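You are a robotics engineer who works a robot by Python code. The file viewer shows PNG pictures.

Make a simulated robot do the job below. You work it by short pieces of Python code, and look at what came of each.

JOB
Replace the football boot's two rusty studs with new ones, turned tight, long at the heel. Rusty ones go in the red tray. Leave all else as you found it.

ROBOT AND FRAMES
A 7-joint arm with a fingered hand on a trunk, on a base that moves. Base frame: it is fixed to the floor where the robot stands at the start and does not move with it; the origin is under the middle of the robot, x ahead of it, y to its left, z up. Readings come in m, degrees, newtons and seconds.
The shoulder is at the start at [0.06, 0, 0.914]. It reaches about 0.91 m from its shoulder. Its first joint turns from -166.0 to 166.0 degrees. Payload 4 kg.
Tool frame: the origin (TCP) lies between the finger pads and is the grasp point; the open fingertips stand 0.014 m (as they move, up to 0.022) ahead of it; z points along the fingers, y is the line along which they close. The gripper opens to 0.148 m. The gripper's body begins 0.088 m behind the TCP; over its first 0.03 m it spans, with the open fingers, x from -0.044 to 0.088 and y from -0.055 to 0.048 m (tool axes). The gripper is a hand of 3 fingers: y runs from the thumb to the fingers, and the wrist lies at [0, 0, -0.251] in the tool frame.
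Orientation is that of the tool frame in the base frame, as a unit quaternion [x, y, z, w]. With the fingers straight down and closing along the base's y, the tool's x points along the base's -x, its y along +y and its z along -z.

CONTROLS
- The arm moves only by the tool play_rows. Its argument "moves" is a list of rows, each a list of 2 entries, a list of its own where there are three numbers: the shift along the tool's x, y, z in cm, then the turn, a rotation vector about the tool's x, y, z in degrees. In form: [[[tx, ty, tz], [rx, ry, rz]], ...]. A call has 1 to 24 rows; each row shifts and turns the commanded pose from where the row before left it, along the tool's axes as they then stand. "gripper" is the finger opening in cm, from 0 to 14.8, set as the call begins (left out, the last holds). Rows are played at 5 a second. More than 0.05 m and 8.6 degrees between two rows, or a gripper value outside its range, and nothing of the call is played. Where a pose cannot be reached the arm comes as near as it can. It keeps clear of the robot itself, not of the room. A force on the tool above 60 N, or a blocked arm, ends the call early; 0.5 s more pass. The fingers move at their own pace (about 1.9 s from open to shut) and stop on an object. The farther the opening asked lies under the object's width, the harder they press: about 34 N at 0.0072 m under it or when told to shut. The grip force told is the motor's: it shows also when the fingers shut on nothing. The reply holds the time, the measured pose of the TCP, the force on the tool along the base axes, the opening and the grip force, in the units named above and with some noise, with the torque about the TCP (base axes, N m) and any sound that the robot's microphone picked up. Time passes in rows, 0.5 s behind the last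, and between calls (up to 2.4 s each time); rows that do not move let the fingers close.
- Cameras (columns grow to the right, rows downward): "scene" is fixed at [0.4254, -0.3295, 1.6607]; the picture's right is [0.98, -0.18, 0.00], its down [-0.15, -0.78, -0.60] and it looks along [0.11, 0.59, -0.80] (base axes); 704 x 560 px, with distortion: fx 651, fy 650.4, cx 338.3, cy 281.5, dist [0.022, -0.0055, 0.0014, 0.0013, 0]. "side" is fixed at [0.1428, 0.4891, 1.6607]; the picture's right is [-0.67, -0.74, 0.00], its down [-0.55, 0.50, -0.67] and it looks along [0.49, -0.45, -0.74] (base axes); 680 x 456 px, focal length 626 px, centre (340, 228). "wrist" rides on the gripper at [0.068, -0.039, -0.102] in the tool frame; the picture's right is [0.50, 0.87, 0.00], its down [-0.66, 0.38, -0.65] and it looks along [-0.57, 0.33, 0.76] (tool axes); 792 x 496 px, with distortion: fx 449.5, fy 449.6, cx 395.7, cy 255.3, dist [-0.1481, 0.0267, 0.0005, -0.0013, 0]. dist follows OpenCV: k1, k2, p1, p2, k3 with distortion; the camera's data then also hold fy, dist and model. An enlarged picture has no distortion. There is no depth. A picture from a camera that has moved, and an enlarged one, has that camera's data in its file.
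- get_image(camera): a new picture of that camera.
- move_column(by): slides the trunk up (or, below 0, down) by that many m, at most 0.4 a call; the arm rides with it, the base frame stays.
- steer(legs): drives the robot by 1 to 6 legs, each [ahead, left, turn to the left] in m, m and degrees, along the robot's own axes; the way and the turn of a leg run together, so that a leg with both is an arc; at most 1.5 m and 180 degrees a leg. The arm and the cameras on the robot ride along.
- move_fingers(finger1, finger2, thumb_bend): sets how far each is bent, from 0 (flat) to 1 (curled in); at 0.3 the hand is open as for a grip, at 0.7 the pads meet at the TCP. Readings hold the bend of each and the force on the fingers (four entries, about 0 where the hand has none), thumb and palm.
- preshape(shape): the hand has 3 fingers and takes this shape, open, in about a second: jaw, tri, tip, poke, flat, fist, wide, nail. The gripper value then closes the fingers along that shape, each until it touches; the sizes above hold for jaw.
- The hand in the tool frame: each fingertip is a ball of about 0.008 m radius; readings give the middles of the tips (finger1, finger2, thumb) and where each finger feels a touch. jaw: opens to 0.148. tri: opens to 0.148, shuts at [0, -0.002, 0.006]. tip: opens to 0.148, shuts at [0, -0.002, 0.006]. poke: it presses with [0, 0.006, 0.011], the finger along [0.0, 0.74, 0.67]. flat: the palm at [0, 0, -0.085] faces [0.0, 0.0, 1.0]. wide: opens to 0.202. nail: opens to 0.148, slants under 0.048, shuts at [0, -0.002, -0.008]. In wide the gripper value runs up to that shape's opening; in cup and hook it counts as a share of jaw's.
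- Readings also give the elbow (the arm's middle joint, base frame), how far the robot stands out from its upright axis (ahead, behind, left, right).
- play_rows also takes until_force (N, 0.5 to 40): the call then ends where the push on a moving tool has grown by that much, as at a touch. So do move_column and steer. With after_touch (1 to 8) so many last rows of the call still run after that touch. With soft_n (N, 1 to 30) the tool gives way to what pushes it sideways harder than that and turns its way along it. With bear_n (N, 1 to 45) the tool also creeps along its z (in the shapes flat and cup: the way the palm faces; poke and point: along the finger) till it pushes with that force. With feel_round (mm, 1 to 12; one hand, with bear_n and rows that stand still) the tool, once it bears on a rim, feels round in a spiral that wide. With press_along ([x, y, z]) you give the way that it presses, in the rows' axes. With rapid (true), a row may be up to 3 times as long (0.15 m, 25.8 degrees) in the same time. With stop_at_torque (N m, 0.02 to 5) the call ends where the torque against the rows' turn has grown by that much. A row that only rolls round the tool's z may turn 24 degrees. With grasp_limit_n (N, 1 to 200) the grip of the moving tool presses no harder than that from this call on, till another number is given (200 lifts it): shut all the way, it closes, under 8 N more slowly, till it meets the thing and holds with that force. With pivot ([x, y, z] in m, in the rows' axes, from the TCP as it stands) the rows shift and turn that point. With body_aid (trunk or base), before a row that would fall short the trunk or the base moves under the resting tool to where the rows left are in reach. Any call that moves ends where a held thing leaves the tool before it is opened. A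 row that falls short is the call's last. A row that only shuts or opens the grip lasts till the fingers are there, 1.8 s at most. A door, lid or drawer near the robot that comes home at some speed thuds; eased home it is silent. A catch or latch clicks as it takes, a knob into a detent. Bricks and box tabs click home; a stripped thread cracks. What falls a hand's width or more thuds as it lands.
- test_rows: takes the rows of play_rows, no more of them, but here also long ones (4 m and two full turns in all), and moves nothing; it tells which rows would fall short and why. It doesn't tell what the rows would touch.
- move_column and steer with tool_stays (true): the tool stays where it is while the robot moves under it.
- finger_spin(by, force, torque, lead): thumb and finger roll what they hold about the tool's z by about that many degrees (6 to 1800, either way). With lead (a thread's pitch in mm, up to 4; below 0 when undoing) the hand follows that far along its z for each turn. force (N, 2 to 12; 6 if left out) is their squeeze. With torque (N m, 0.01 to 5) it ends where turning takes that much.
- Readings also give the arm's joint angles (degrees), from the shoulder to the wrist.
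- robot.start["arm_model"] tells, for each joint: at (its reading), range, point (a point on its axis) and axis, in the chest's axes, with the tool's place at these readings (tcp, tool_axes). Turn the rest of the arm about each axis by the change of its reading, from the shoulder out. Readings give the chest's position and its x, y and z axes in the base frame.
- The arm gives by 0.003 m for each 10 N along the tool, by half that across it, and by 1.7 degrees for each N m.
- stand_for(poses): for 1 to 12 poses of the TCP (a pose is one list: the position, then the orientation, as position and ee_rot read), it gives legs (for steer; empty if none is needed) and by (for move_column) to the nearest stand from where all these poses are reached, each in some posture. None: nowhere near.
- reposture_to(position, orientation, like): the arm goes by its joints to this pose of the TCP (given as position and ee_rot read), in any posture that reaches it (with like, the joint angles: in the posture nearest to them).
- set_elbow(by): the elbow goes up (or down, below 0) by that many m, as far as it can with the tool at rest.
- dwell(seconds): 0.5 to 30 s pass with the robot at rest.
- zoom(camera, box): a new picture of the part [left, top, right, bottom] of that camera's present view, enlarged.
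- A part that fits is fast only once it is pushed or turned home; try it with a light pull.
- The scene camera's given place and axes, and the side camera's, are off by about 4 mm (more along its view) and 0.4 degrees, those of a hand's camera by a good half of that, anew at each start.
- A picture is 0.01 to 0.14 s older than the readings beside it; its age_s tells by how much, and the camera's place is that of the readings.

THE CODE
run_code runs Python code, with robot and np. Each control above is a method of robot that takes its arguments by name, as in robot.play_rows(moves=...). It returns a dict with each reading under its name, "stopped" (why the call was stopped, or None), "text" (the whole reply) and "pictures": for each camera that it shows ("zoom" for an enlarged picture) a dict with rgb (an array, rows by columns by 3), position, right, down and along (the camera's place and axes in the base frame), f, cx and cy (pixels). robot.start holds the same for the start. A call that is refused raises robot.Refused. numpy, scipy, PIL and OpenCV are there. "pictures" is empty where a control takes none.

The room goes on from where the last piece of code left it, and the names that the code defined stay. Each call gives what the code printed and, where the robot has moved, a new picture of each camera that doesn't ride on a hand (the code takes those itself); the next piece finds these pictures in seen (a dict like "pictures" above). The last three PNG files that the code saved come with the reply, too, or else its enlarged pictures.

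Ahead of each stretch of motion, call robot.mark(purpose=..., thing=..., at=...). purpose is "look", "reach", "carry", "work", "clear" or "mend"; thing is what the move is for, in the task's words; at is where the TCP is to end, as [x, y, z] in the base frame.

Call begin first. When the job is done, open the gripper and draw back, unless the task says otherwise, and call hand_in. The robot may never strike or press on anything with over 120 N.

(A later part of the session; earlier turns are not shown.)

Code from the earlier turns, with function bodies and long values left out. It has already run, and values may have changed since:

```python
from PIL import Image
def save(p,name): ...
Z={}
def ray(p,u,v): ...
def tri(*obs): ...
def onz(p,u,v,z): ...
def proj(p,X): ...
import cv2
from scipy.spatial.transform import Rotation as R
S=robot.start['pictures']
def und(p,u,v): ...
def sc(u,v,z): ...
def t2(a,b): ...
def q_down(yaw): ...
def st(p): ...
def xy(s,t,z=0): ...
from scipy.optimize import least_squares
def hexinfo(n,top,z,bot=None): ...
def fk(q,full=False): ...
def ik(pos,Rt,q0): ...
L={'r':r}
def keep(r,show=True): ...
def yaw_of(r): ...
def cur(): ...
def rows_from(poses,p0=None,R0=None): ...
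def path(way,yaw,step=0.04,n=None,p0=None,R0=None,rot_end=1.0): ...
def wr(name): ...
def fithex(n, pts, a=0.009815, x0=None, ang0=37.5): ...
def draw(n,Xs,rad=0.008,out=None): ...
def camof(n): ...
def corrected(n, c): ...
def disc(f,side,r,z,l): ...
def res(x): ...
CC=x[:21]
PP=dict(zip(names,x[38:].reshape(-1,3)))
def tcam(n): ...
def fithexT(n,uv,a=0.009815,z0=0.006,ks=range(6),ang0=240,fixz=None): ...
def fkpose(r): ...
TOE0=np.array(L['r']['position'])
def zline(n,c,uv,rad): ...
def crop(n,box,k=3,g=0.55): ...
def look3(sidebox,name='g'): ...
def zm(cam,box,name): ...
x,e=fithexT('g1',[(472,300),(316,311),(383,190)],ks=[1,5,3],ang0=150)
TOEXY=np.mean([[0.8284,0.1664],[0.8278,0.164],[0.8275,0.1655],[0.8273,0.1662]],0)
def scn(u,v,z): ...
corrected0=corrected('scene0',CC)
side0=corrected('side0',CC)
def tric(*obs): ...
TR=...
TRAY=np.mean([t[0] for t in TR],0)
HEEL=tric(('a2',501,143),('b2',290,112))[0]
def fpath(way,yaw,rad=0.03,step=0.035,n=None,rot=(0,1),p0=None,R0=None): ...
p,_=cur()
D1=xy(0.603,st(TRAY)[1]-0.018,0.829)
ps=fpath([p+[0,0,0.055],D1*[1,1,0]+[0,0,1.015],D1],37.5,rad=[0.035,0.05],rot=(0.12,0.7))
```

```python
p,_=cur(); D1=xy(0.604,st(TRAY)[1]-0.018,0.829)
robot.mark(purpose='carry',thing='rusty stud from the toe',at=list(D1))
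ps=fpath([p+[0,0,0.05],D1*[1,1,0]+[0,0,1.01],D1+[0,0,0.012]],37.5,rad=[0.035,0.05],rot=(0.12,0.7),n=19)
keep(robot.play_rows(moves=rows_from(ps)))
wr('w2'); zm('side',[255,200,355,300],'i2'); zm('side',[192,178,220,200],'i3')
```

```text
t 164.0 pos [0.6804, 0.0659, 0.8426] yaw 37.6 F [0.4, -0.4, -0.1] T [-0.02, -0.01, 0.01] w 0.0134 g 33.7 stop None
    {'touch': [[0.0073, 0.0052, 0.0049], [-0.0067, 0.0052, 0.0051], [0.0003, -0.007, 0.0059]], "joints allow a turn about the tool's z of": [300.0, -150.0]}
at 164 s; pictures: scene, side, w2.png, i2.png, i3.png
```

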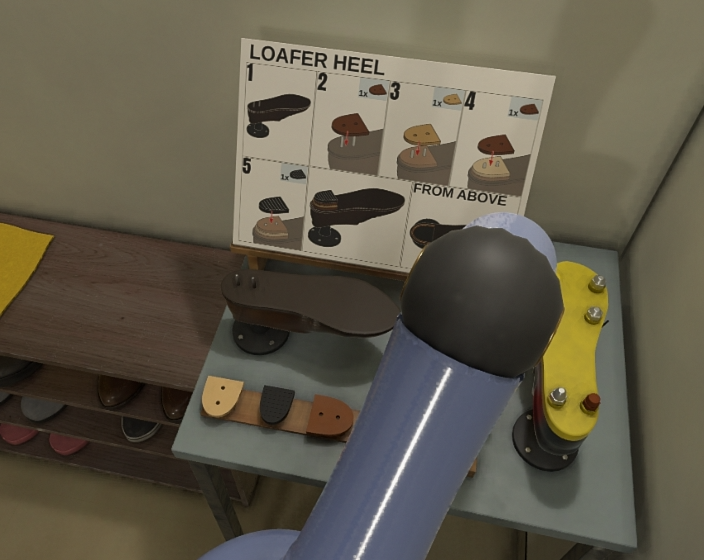

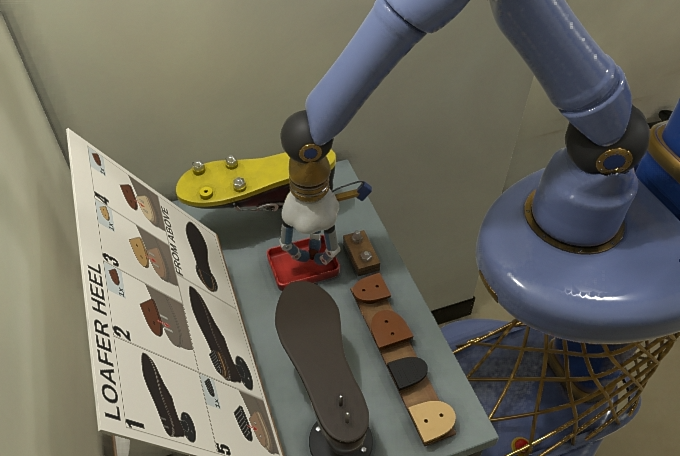

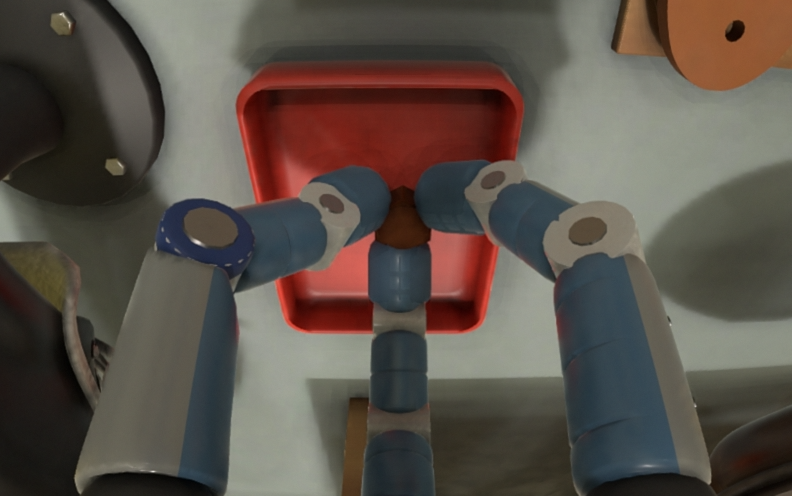

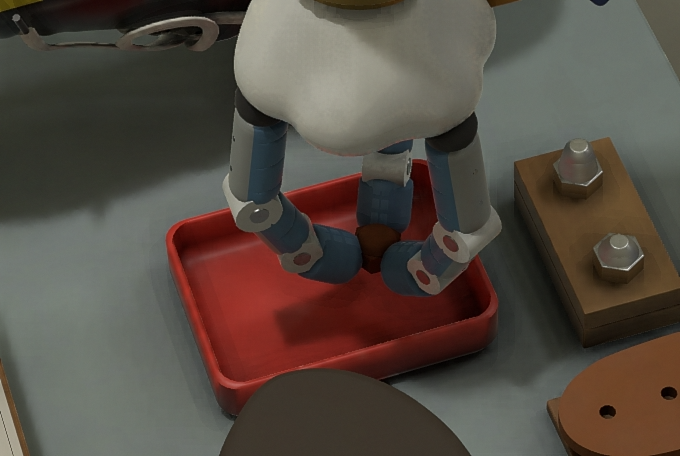

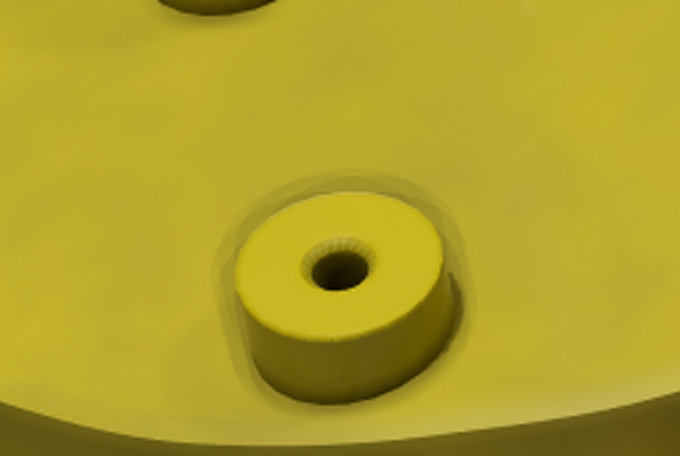

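```python
keep(robot.play_rows(moves=[[[0,0,0.6],[0,0,0]],[[0,0,0.55],[0,0,0]],[[0,0,0.4],[0,0,0]]],until_force=3))
p,_=cur()
robot.mark(purpose='clear',thing='rusty stud from the toe',at=list(p))
keep(robot.play_rows(moves=[[[0,0,0],[0,0,0]]],gripper=2.7))
NS=np.array([PP['new_short'][0],PP['new_short'][1],0.857])
robot.mark(purpose='reach',thing='short new stud',at=list(NS))
p,_=cur()
ps=fpath([p*[1,1,0]+[0,0,0.872],NS*[1,1,0]+[0,0,0.874],NS],37.5,rad=[0.025,0.02],step=0.025)
keep(robot.play_rows(moves=rows_from(ps)))
wr('w3'); zm('wrist',[300,100,500,270],'j1'); zm('side',[255,200,400,300],'j2')
```

```text
t 165.1 pos [0.6815, 0.0669, 0.8251] yaw 37.6 F [0.3, -0.3, -1.2] T [-0.01, 0.03, -0.01] w 0.0134 g 33.5 stop None
    {'touch': [[0.008, 0.0053, 0.0048], [-0.0065, 0.0054, 0.0048], [0.0001, -0.0071, 0.0049]], "joints allow a turn about the tool's z of": [300.0, -150.0]}
t 166.5 pos [0.6814, 0.067, 0.8253] yaw 37.6 F [-0.1, 0.5, 0.6] T [-0.01, -0.01, 0.0] w 0.0267 g 0.0 stop None
    {'mean force': [-0.12, 0.08, -0.16], "joints allow a turn about the tool's z of": [300.0, -150.0]}
t 168.5 pos [0.6201, 0.0006, 0.8559] yaw 37.6 F [0.5, -0.5, -0.1] T [0.01, 0.01, 0.01] w 0.0265 g 0.0 stop None
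    {"joints allow a turn about the tool's z of": [310.0, -160.0]}
at 169 s; pictures: scene, side, w3.png, j1.png, j2.png
```

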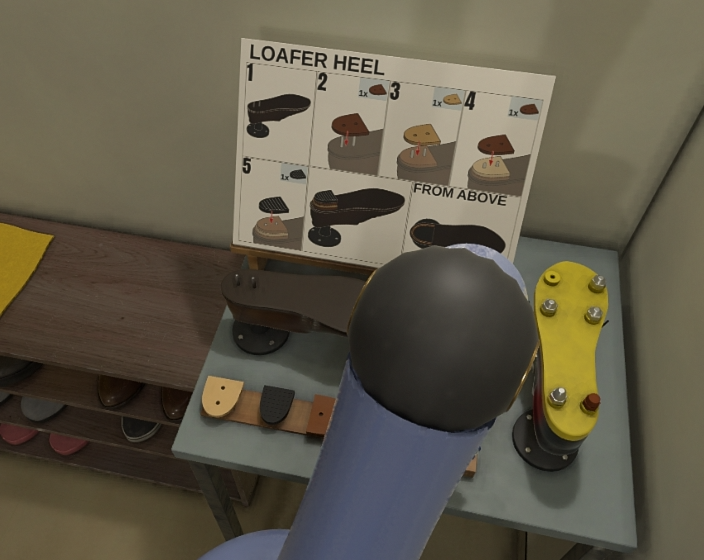

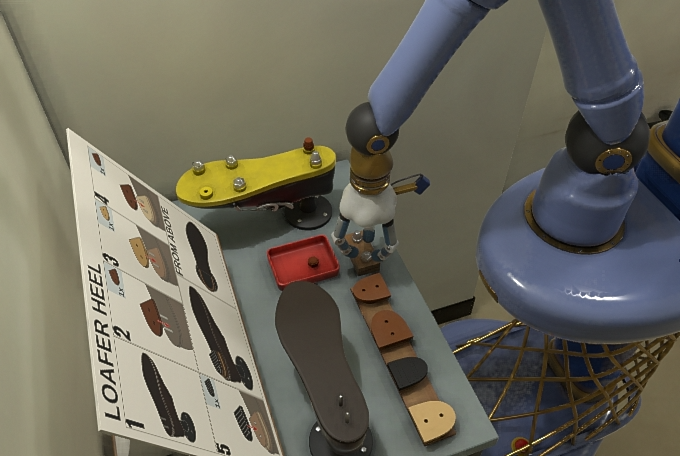

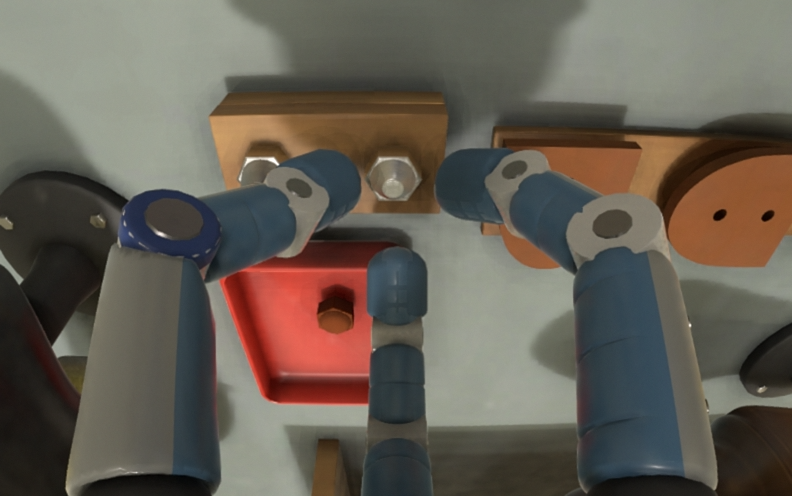

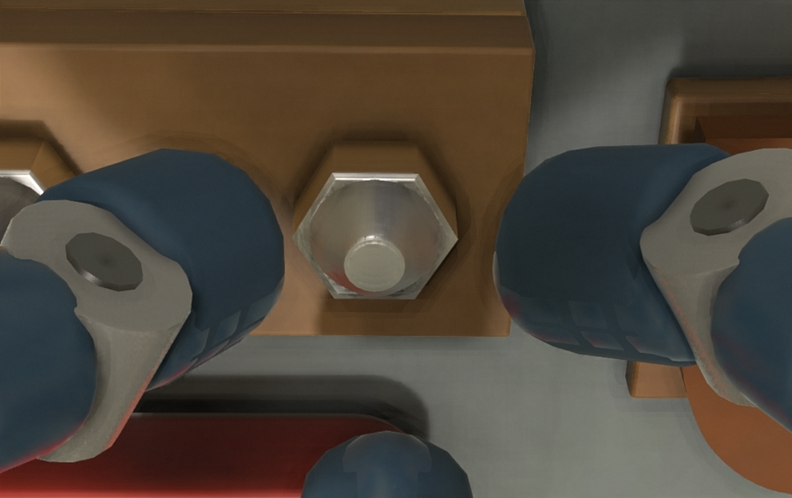

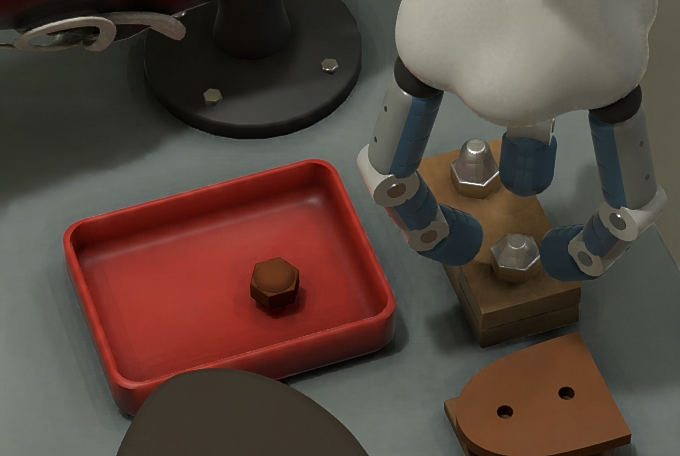

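```python
x,e=fithexT('j1',[(294,238),(334,298),(414,298),(458,238),(418,174),(333,173)],z0=0.03); print(x,e)
for z in [0.028,0.029,0.030,0.031]: print(fithexT('j1',[(294,238),(334,298),(414,298),(458,238),(418,174),(333,173)],fixz=z)[0])
p,Rr=cur(); print(p+Rr.apply(x[:3]), fkpose(L['r']))
# block's top corners for depth: 0.08 x 0.04
q=tcam('j1')
def onzT(q,u,v,z): 
    o,d=ray(q,u,v); return o+d*(z-o[2])/d[2]
qw=tcam('w3')
for z in [0.036,0.038,0.04]:
    a=onzT(qw,*und(qw,210,115),z); b=onzT(q,533,50,z); c=onzT(q,509,336,z); print(z,np.linalg.norm(a-b),np.linalg.norm(b-c))
print(np.linalg.norm(PP['blk3']-PP['blk4']),np.linalg.norm(PP['blk1']-PP['blk4']))
```

```text
[ -0.0005  -0.0019   0.0309 240.6236] [-1.2 -0.7  1.1 -0.5  0.6  0.1 -0.5  0.7  0.3  0.1 -0.2  0.4]
[  0.001   -0.0027   0.006  240.6234]
[  0.0005  -0.0025   0.0057 240.6235]
[ -0.      -0.0022   0.006  240.6235]
[ -0.0005  -0.0019   0.006  240.6236]
[ 0.6216 -0.0006  0.825 ] [0.6199 0.0005 0.8571]
0.036 0.07795724781007862 0.03894265796831235
0.038 0.0790870891105485 0.03950705736103929
0.04 0.08021693041101834 0.040071456753766214
0.07954229787270828 0.03983851785516279
at 169 s; pictures: none, as the robot has not moved
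```

```python
robot.mark(purpose='reach',thing='short new stud',at=list(p+Rr.apply([-0.0004,-0.0022,0.022])))
keep(robot.play_rows(moves=[[[-0.04,-0.17,0.5],[0,0,0.3]],[[0,-0.05,0.7],[0,0,0.3]],[[0,0,0.6],[0,0,0]],[[0,0,0.4],[0,0,0]]],until_force=2.5)); print(L['r']['fingertips'],L['r']['finger forces'])
look3([335,225,395,280],'k')
```

```text
t 170.5 pos [0.6213, -0.0025, 0.838] yaw 36.9 F [-0.5, -0.2, 0.4] T [0.01, -0.01, 0.01] w 0.0263 g 0.1 stop stopped in row 4: the force on the tool changed by as much as was asked; the commanded pose now lies on the row's line, as far along as the tool got
    {'touch': [[0.0168, 0.0087, 0.0152], [-0.0165, 0.0099, 0.0154], None], "joints allow a turn about the tool's z of": [310.0, -160.0], 'stopped in row 4': "the force on the tool changed by as much as was asked; the commanded pose now lies on the row's line, as far along as the tool got"}
[[0.0182, 0.0095, 0.0062], [-0.0185, 0.0108, 0.0059], [0.0001, -0.0201, 0.0058]] [0.3, 0.4, 0.0, 0.0, 0.0, 0.1]
at 170 s; pictures: scene, side, k1.png, k2.png
```

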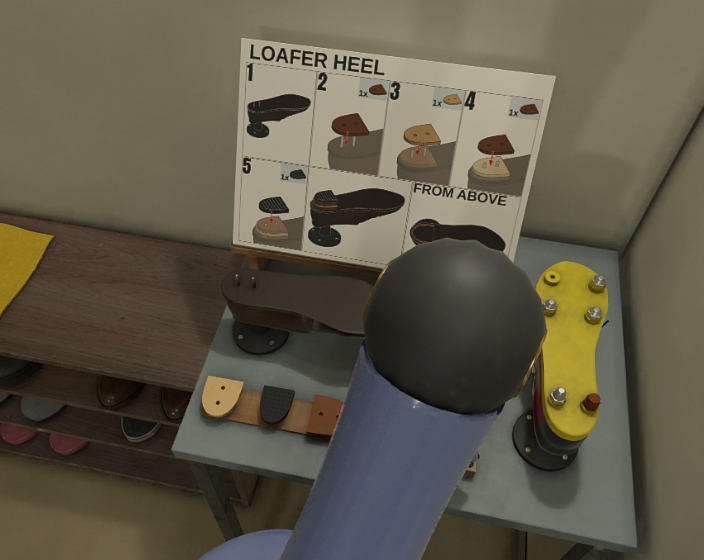

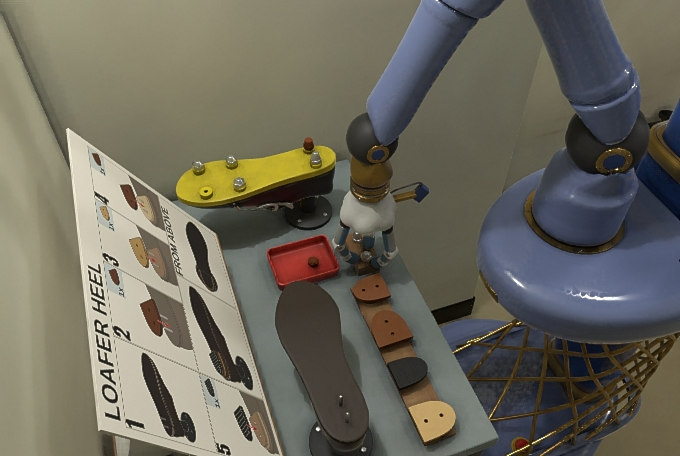

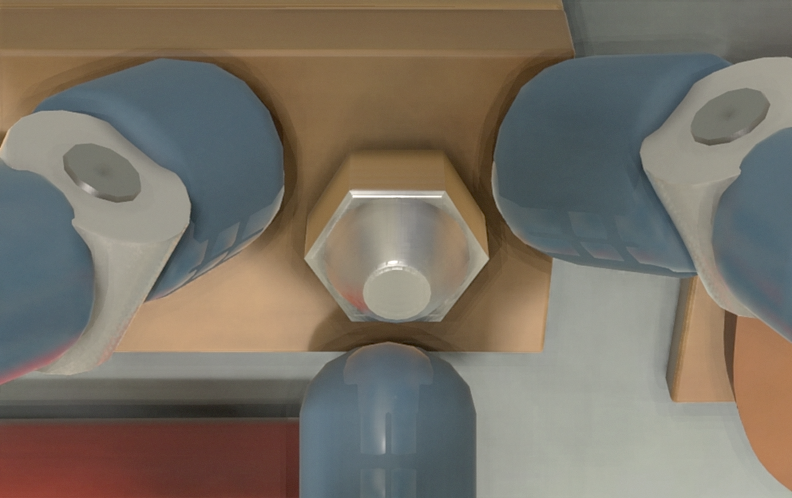

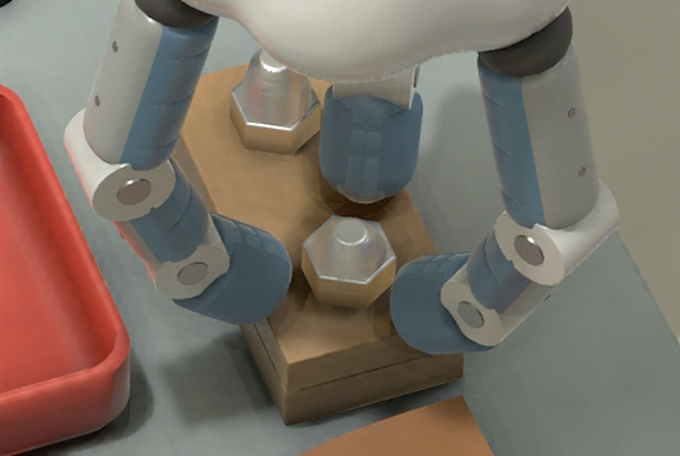

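```python
x,e=fithexT('k1',[(304,258),(351,321),(440,321),(489,259),(445,191),(350,190)],z0=0.01); print(x,e)
keep(robot.play_rows(moves=[[[0,0,0],[0,0,0]]]*2,gripper=1.2)); print(L['r']['fingertips'],L['r']['finger forces'])
look3([335,225,395,280],'k')
```

```text
[  0.0001   0.0005   0.0098 240.4555] [ 0.1 -0.1  0.1 -0.3 -0.1  0.2 -0.2 -0.1  0.7 -0.1 -0.6  0.4]
t 171.7 pos [0.621, -0.0013, 0.8393] yaw 36.9 F [-0.7, 0.7, 6.3] T [0.03, 0.02, 0.0] w 0.0174 g 24.9 stop None
    {'mean force': [-0.42, 0.13, 2.52], 'touch': [[0.0087, 0.0047, 0.0107], [-0.0081, 0.0038, 0.01], [-0.0002, -0.0105, 0.0108]], "joints allow a turn about the tool's z of": [310.0, -160.0]}
[[0.0113, 0.0047, 0.0027], [-0.0107, 0.0058, 0.0029], [-0.0002, -0.01, 0.0027]] [25.5, 25.3, 0.0, 0.0, 19.7, 0.1]
at 172 s; pictures: scene, side, k1.png, k2.png
```

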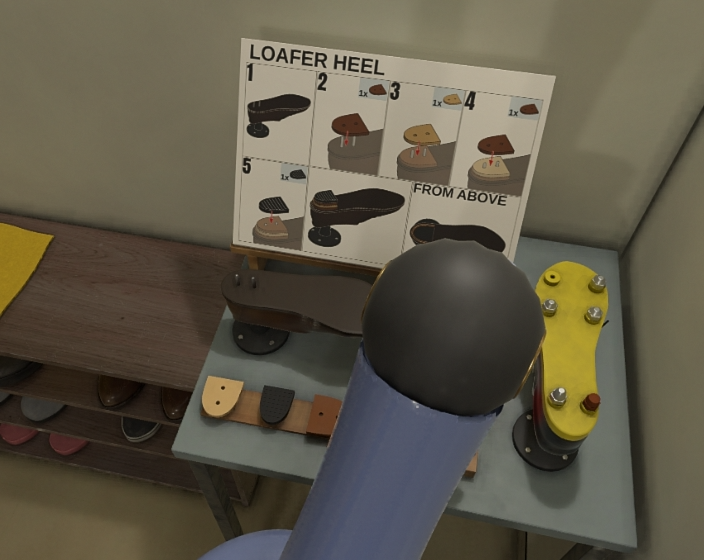

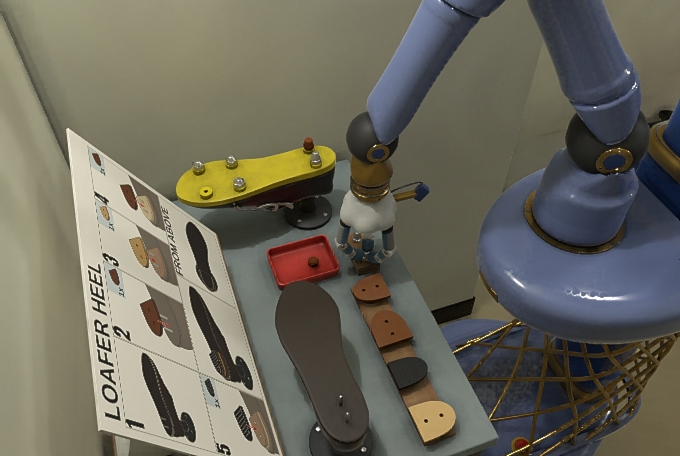

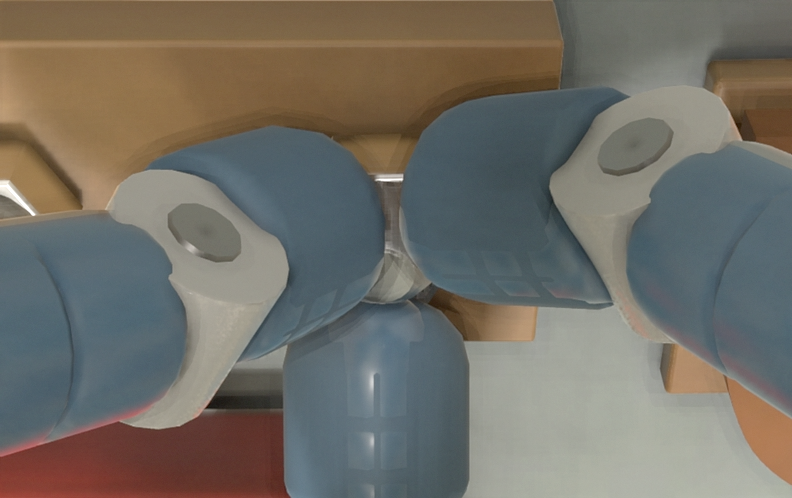

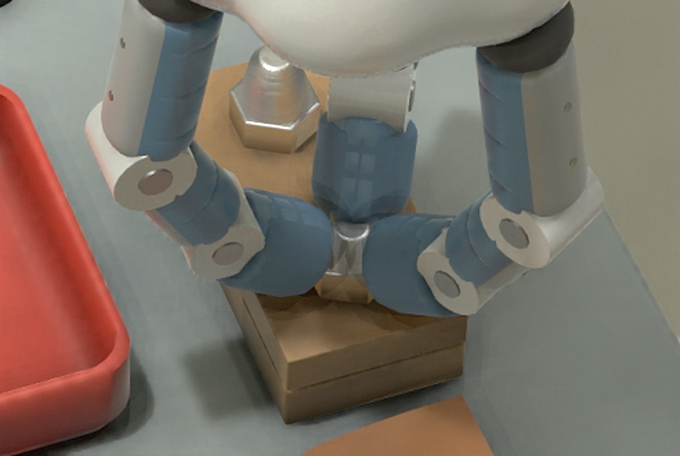

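```python
p,Rr=cur()
robot.mark(purpose='carry',thing='short new stud',at=list(p+[0,0,0.004]))
keep(robot.play_rows(moves=[[[0,0,-0.25],[0,0,0]]]*2)); print(L['r']['fingertips'],L['r']['finger forces'])
look3([335,225,395,280],'k')
```

```text
t 172.5 pos [0.6227, -0.0035, 0.8411] yaw 36.9 F [0.5, 0.5, 0.1] T [-0.01, -0.01, 0.0] w 0.0169 g 24.1 stop None
    {'touch': [[0.0086, 0.0049, 0.0111], [-0.0082, 0.0044, 0.0124], [0.0002, -0.0115, 0.0115]], "joints allow a turn about the tool's z of": [310.0, -160.0]}
[[0.0113, 0.0047, 0.0027], [-0.0096, 0.0048, 0.0043], [-0.0002, -0.01, 0.0027]] [22.0, 21.5, 0.0, 0.1, 18.5, 0.0]
at 173 s; pictures: scene, side, k1.png, k2.png
```

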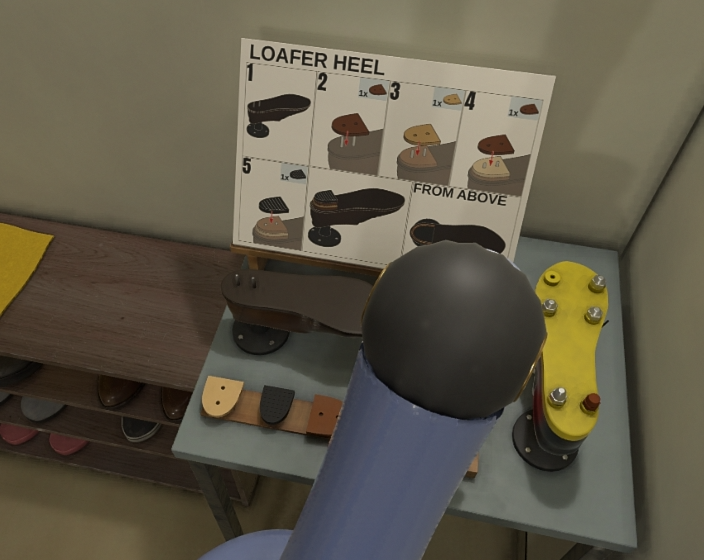

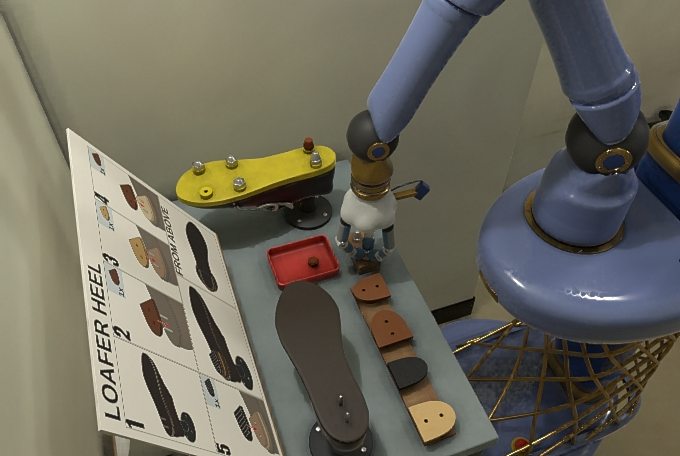

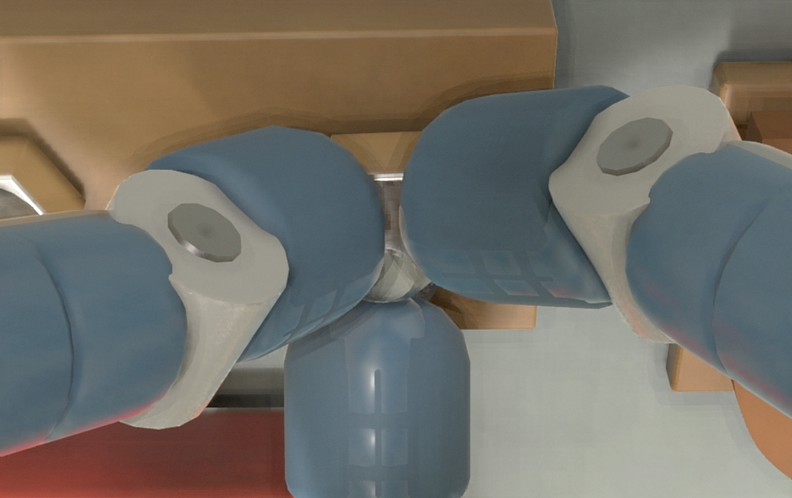

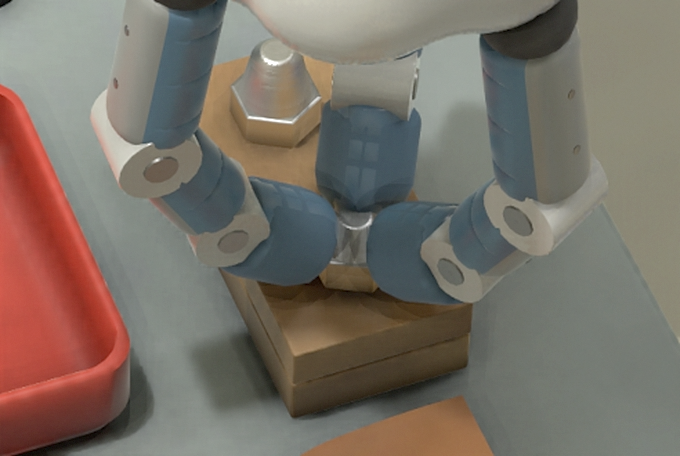

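```python
zm('side',[320,220,400,280],'l1')
a=np.asarray(Z['b3']['rgb']);b=np.asarray(Z['l1']['rgb'])
Image.fromarray(np.hstack([crop('b3',(200,60,520,450),2,0.7),crop('l1',(200,60,520,450),2,0.7)])).save('l1.png')
wr('w4'); zm('wrist',[180,40,520,260],'l2')
```

```text
at 173 s; pictures: l1.png, w4.png, l2.png
```

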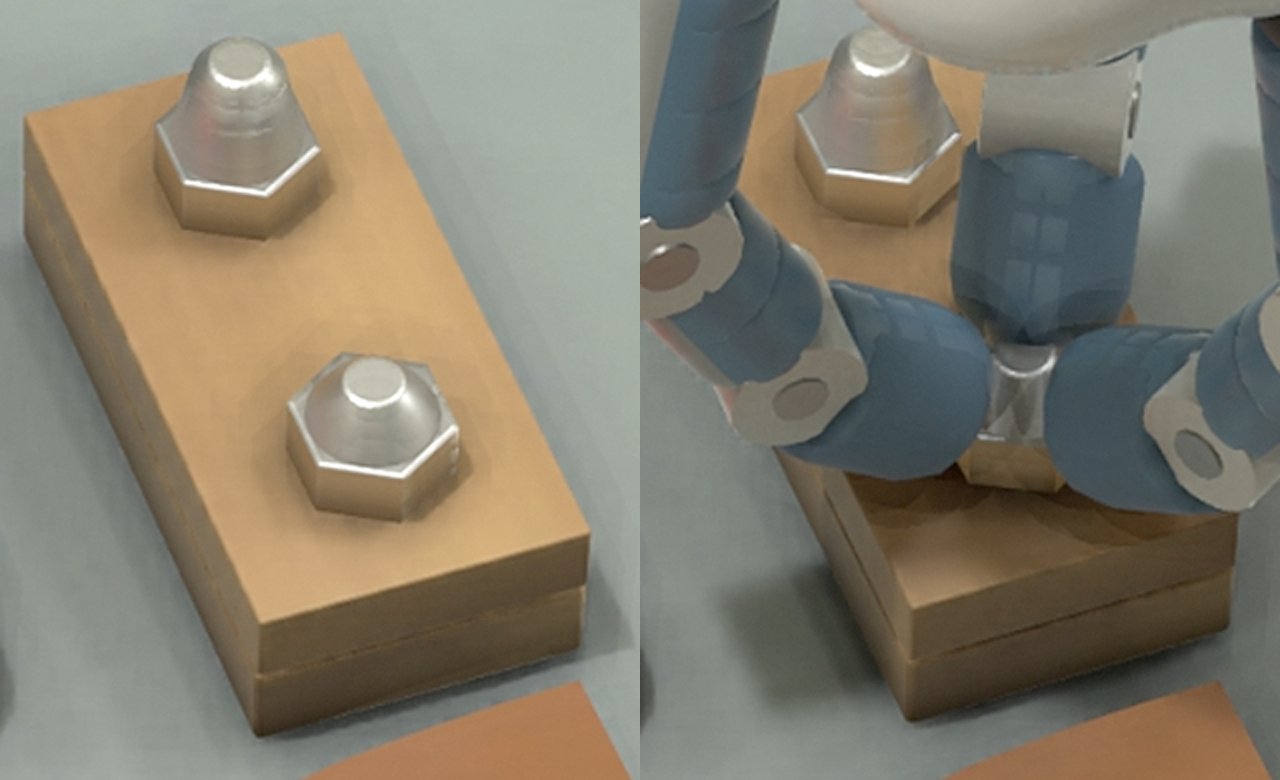

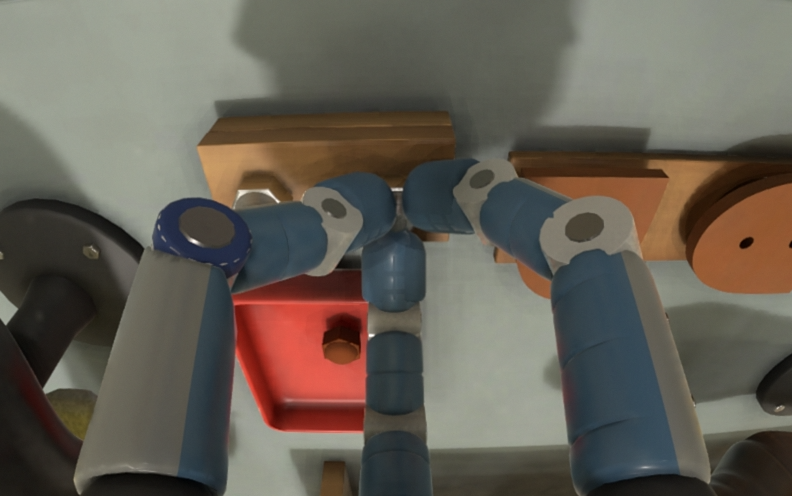

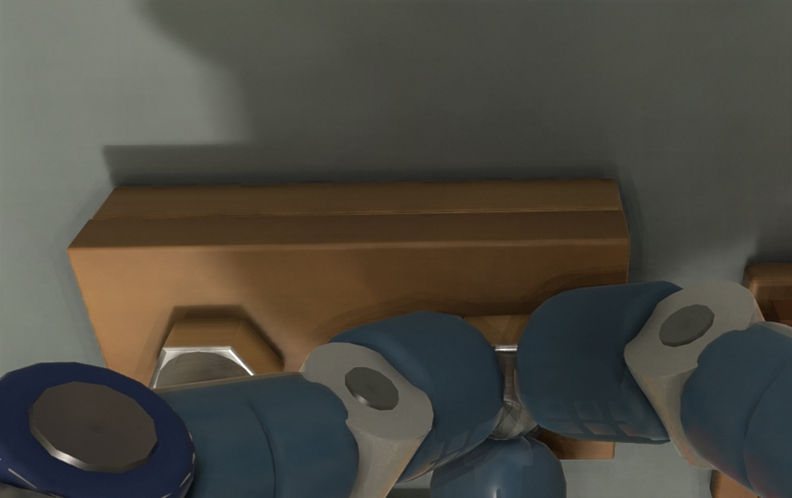

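```python
p,Rr=cur()
robot.mark(purpose='carry',thing='short new stud',at=list(p+[0,0,0.009]))
keep(robot.play_rows(moves=[[[0,0,-0.3],[0,0,0]]]*3)); print(L['r']['fingertips'],L['r']['finger forces'])
zm('side',[320,220,400,280],'l1')
Image.fromarray(np.hstack([crop('b3',(200,60,520,450),2,0.7),crop('l1',(200,60,520,450),2,0.7)])).save('l1.png')
zm('wrist',[180,40,520,260],'l2');zm('wrist',[300,130,500,300],'l3')
```

```text
t 173.6 pos [0.6213, -0.0031, 0.8518] yaw 36.9 F [-0.6, 0.1, 0.1] T [0.0, -0.01, 0.01] w 0.0164 g 21.7 stop None
    {'touch': [[0.0087, 0.0029, 0.0127], [-0.0081, 0.0039, 0.0118], [0.0002, -0.0105, 0.0107]], "joints allow a turn about the tool's z of": [310.0, -160.0]}
[[0.0112, 0.0045, 0.0041], [-0.0096, 0.0048, 0.0043], [-0.0002, -0.01, 0.0027]] [19.0, 18.0, 0.1, 0.0, 15.9, 0.0]
at 174 s; pictures: scene, side, l1.png, l2.png, l3.png
```

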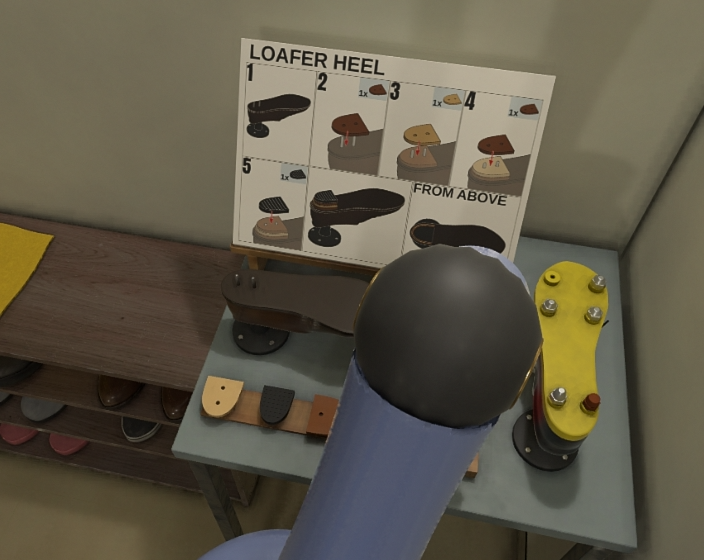

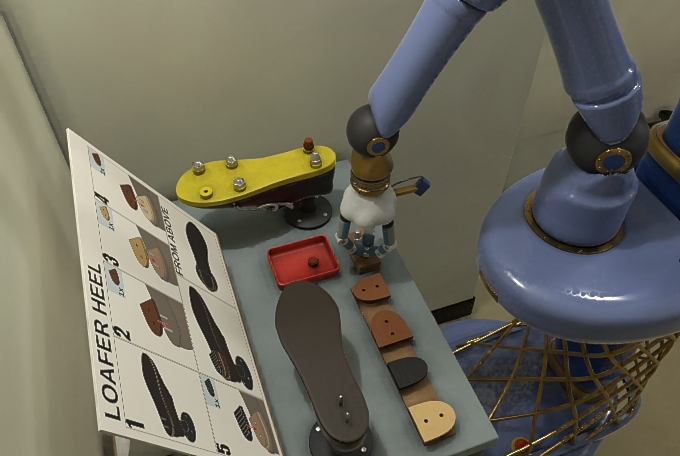

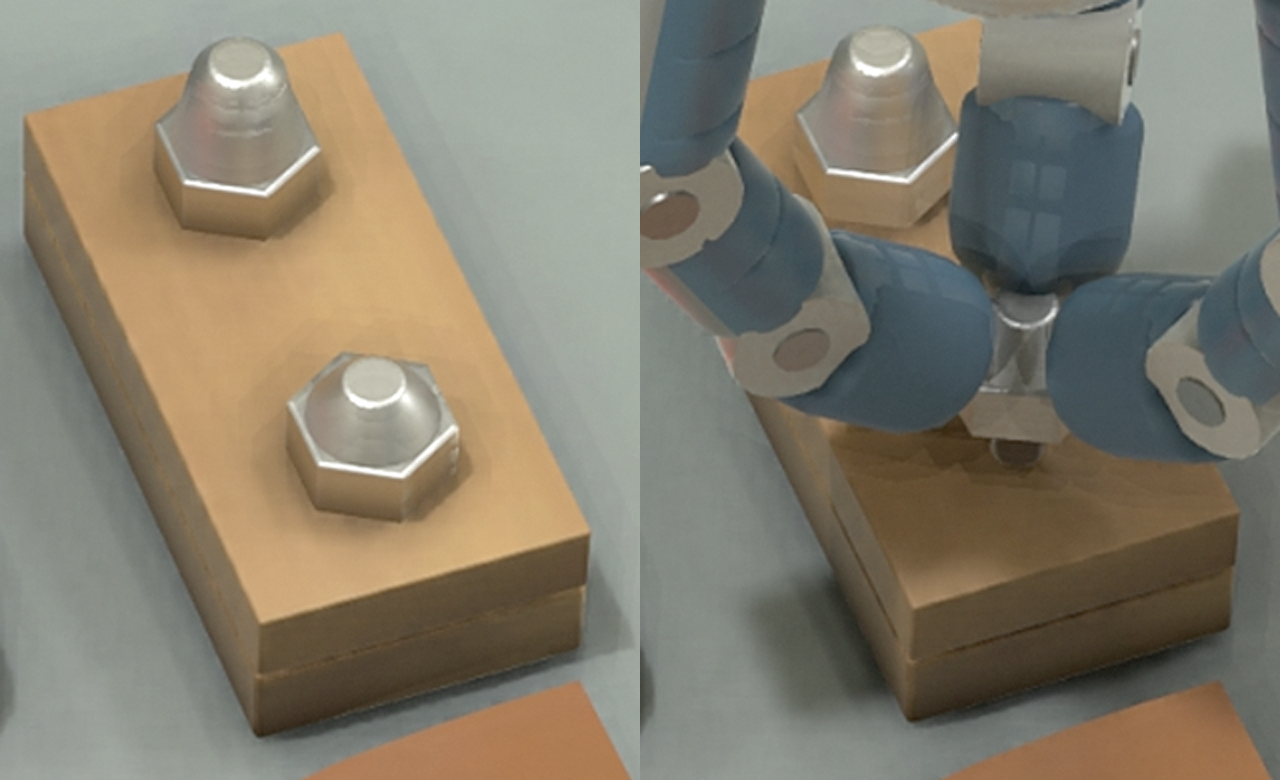

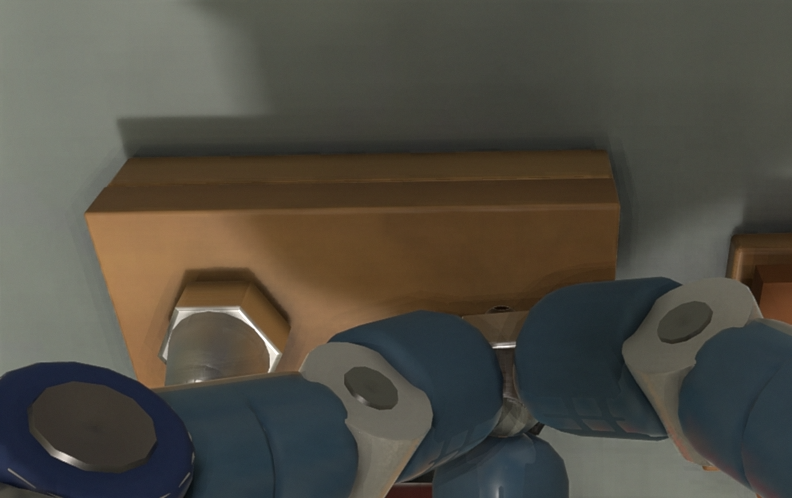

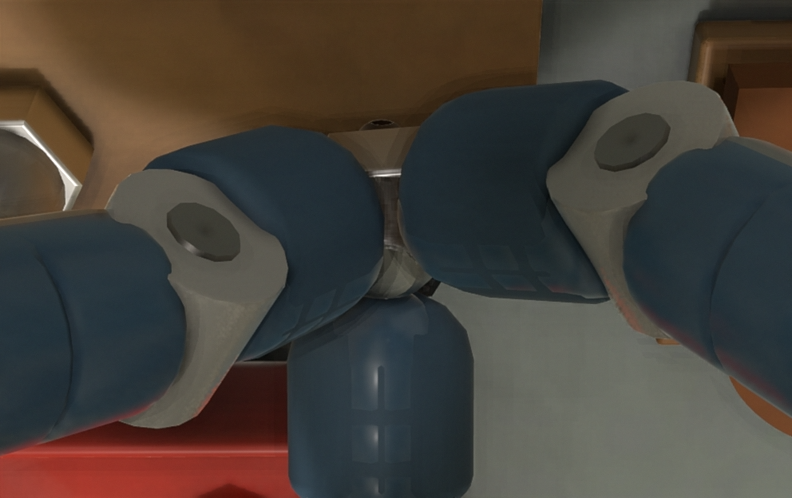

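```python
keep(robot.dwell(seconds=2.5)); print(L['r']['fingertips'],L['r']['finger forces'])
zm('wrist',[300,130,500,300],'l4')
Image.fromarray(np.hstack([crop('l3',(280,90,500,360),3,0.6),crop('l4',(280,90,500,360),3,0.6)])).save('l4.png')
zm('side',[353,240,381,262],'l5'); Image.fromarray(crop('l5',(0,0,2000,2000),1,0.7)).save('l5.png')
```

```text
t 176.1 pos [0.6213, -0.003, 0.8517] yaw 36.9 F [0.2, 0.2, 0.2] T [0.01, 0.01, 0.0] w 0.0164 g 21.2 stop None
    {'mean force': [0.12, -0.07, -0.38], 'touch': [[0.0089, 0.0035, 0.0116], [-0.008, 0.0037, 0.0122], [0.0004, -0.0114, 0.011]]}
[[0.0112, 0.0045, 0.0041], [-0.0096, 0.0048, 0.0043], [-0.0002, -0.01, 0.0027]] [17.7, 16.8, 0.0, 0.0, 14.2, 0.0]
at 176 s; pictures: scene, side, l4.png, l5.png
```

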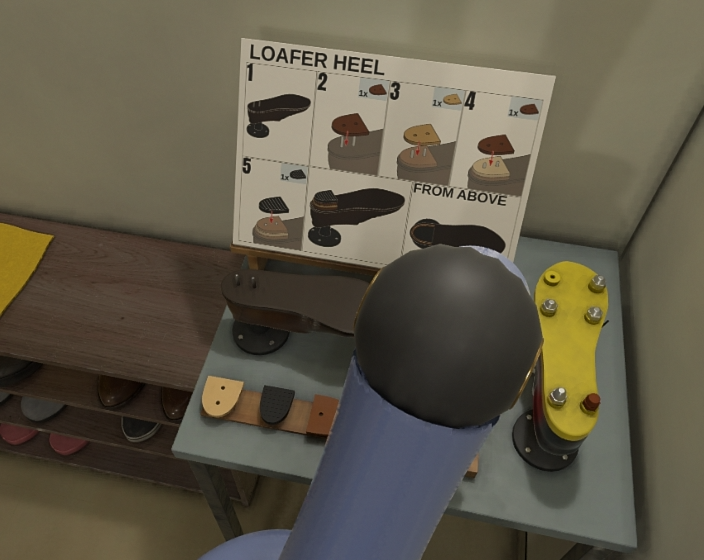

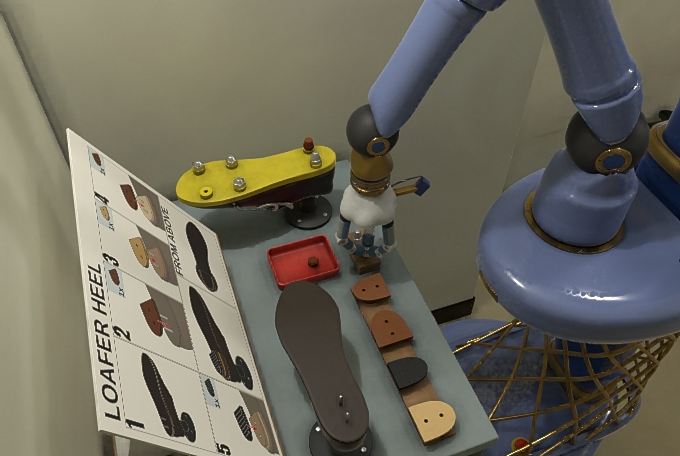

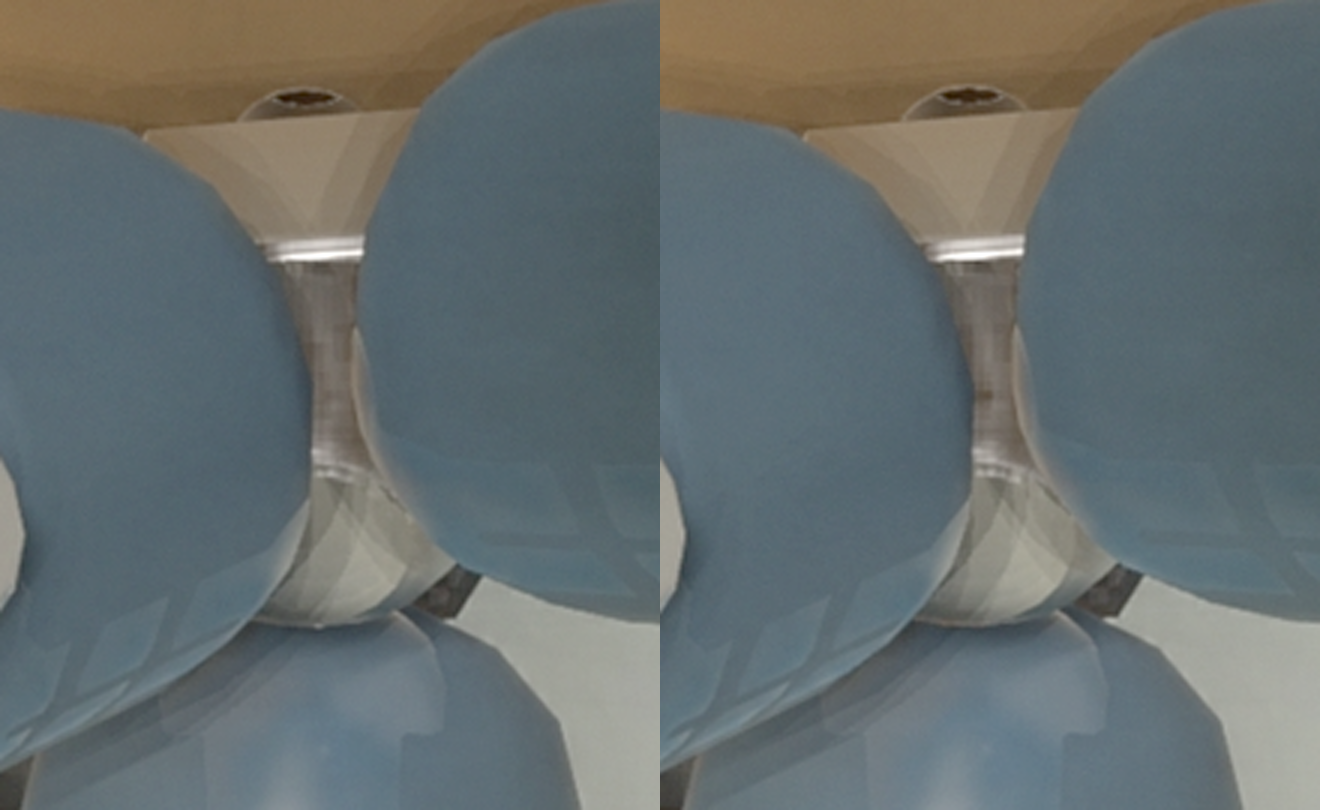

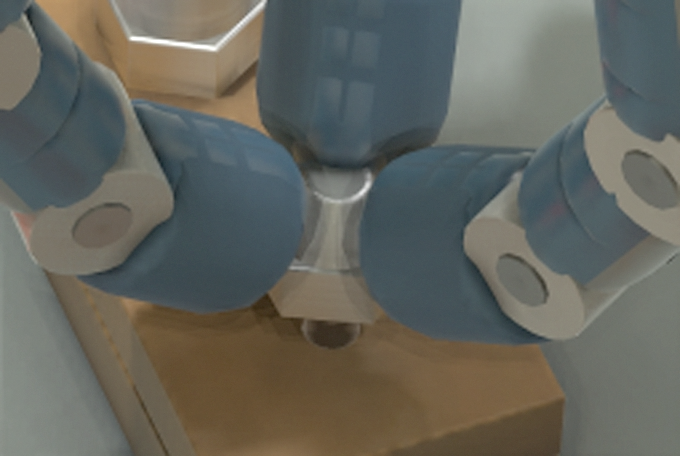

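```python
def studpts(x,H=0.0066,hh=0.0076):
    Rr=R.from_rotvec([x[3],x[4],0])*R.from_euler('z',x[5],degrees=True); a=0.009815
    top=[x[:3]+Rr.apply([a*np.cos(np.radians(240-60*k)),a*np.sin(np.radians(240-60*k)),0]) for k in range(6)]
    bot=[t+Rr.apply([0,0,hh]) for t in top]
    return top,bot,x[:3]+Rr.apply([0,0,-H]),Rr
def dline(A,B,w): d=(B-A)/np.linalg.norm(B-A); return [d[0]*(w[1]-A[1])-d[1]*(w[0]-A[0])]
# calibrate heights on the free-standing stud (picture j1)
q=tcam('j1'); x0=np.array([-0.0005,-0.0019,0.0309,0,0,0.6])
s=least_squares(lambda h:np.r_[proj(q,studpts(x0,*h)[2])-[374,265],proj(q,studpts(x0,*h)[1][4])-[415,141],proj(q,studpts(x0,*h)[1][5])-[335,141]],[0.0066,0.0076]); print(s.x,s.fun); HH=s.x
q=tcam('l4')
def f(x):
    top,bot,tip,_=studpts(x,*HH); T=[proj(q,t) for t in top]; B=[proj(q,t) for t in bot]
    return np.r_[B[5]-[328.3,133.3],dline(B[5],B[4],(419.3,126)),dline(T[5],T[4],(365,171)),dline(T[5],T[4],(401.7,168.3)),T[2]-[432.7,295.7],dline(T[2],T[3],(441,281.7)),(proj(q,tip)-[387.3,271.7])*0.6,(x[2]-0.0125)/0.001]
s=least_squares(f,[0,0,0.012,0,0,0],x_scale=[.001,.001,.001,.1,.1,3]); xs=s.x; print(xs,np.degrees(xs[3:5]),np.round(s.fun,1))
top,bot,tip,Rs_=studpts(xs,*HH); print('thread end',xs[:3]+Rs_.apply([0,0,0.014]))
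im=crop('l4',(280,90,500,360),3,0.6)
for ring in (top,bot):
    cv2.polylines(im,[np.int32([(proj(q,t)-[280,90])*3 for t in ring])],True,(255,0,0),1,cv2.LINE_AA)
cv2.polylines(im,[np.int32([(proj(q,tip+Rs_.apply([0.0034*np.cos(a),0.0034*np.sin(a),0]))-[280,90])*3 for a in np.linspace(0,6.28,40)])],True,(255,0,0),1,cv2.LINE_AA)
Image.fromarray(im).save('m1.png')
```

```text
[0.0059 0.0081] [ 0.8499  0.0083  1.7724  0.2843 -0.2165 -0.3719]
[ 0.0002 -0.0011  0.0124  0.0566 -0.0248 -3.6575] [ 3.2441 -1.4201] [ 0.2  0.2  0.6 -0.5  0.1 -0.4  0.1 -0.3 -0.1 -0.6 -0.1]
thread end [-0.0002 -0.0019  0.0264]
at 176 s; pictures: m1.png
```

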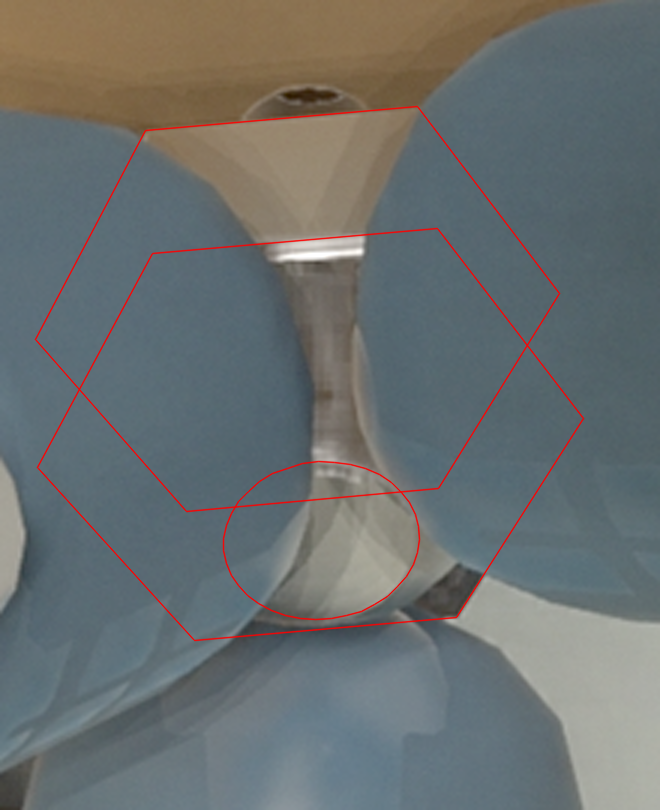

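```python
def with_tilt(ps,rv):
    n=len(ps); return [(p,Rr*R.from_rotvec(np.array(rv)*np.clip((i+1)/n*1.4-0.3,0,1))) for i,(p,Rr) in enumerate(ps)]
tiltv=-np.array([xs[3],xs[4],0])
Rg=R.from_quat(q_down(97.5))*R.from_rotvec(tiltv)
END=xs[:3]+Rs_.apply([0,0,0.014])-[0,0.0003,0.0025]
G=np.r_[TOEXY,0.9402+0.011]-Rg.apply(END); print(G,Rg.apply(Rs_.apply([0,0,1])))
p,_=cur()
robot.mark(purpose='carry',thing='short new stud',at=list(G))
ps=with_tilt(fpath([p+[0,0,0.06],xy(0.61,0.32,1.012),G*[1,1,0]+[0,0,1.012],G],97.5,rad=[0.04,0.06,0.025],rot=(0.25,0.9),n=20),tiltv)
print(np.array([st(a) for a,b in ps])); t=robot.test_rows(moves=rows_from(ps))['text']; print(t)
if t.startswith('every row'):
    keep(robot.play_rows(moves=rows_from(ps))); print(L['r']['finger forces'])
    zm('wrist',[320,140,480,270],'n1'); zm('side',[185,165,227,200],'n2')
    for n in ['n1','n2']: Image.fromarray(crop(n,(0,0,2000,2000),1,0.7)).save(n+'.png')
```

```text
[0.8268 0.1658 0.9752] [-0.  0. -1.]
[[0.5756 0.234  0.8611]
 [0.5756 0.234  0.8737]
 [0.5761 0.2352 0.889 ]
 [0.5777 0.2393 0.9063]
 [0.5809 0.2473 0.9242]
 [0.5858 0.2594 0.9414]
 [0.5916 0.2739 0.9583]
 [0.5978 0.2893 0.9757]
 [0.6059 0.307  0.9911]
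 [0.6159 0.3269 1.0027]
 [0.6276 0.348  1.0096]
 [0.6402 0.3691 1.012 ]
 [0.6529 0.3897 1.012 ]
 [0.6649 0.4093 1.012 ]
 [0.6763 0.4277 1.012 ]
 [0.6867 0.4447 1.012 ]
 [0.6958 0.4595 1.0089]
 [0.7006 0.4673 0.9971]
 [0.7013 0.4684 0.9846]
 [0.7013 0.4684 0.9752]]
every row is in reach
fingertips at the last pose, as now bent (base frame): [[0.824, 0.154, 0.971], [0.821, 0.175, 0.971], [0.837, 0.167, 0.971]]
t 179.8 pos [0.7905, 0.1407, 1.0112] yaw 84.8 F [0.1, 1.1, -0.5] T [-0.04, 0.0, -0.01] w 0.0115 g 0.0 stop stopped in row 17: the held thing left the tool; the commanded pose is now the measured one
    {"joints allow a turn about the tool's z of": [320.0, -60.0], 'heard': 'thud', 'stopped in row 17': 'the held thing left the tool; the commanded pose is now the measured one'}
[0.1, 0.1, 0.0, 0.0, 0.0, 0.1]
at 180 s; pictures: scene, side, n1.png, n2.png
```

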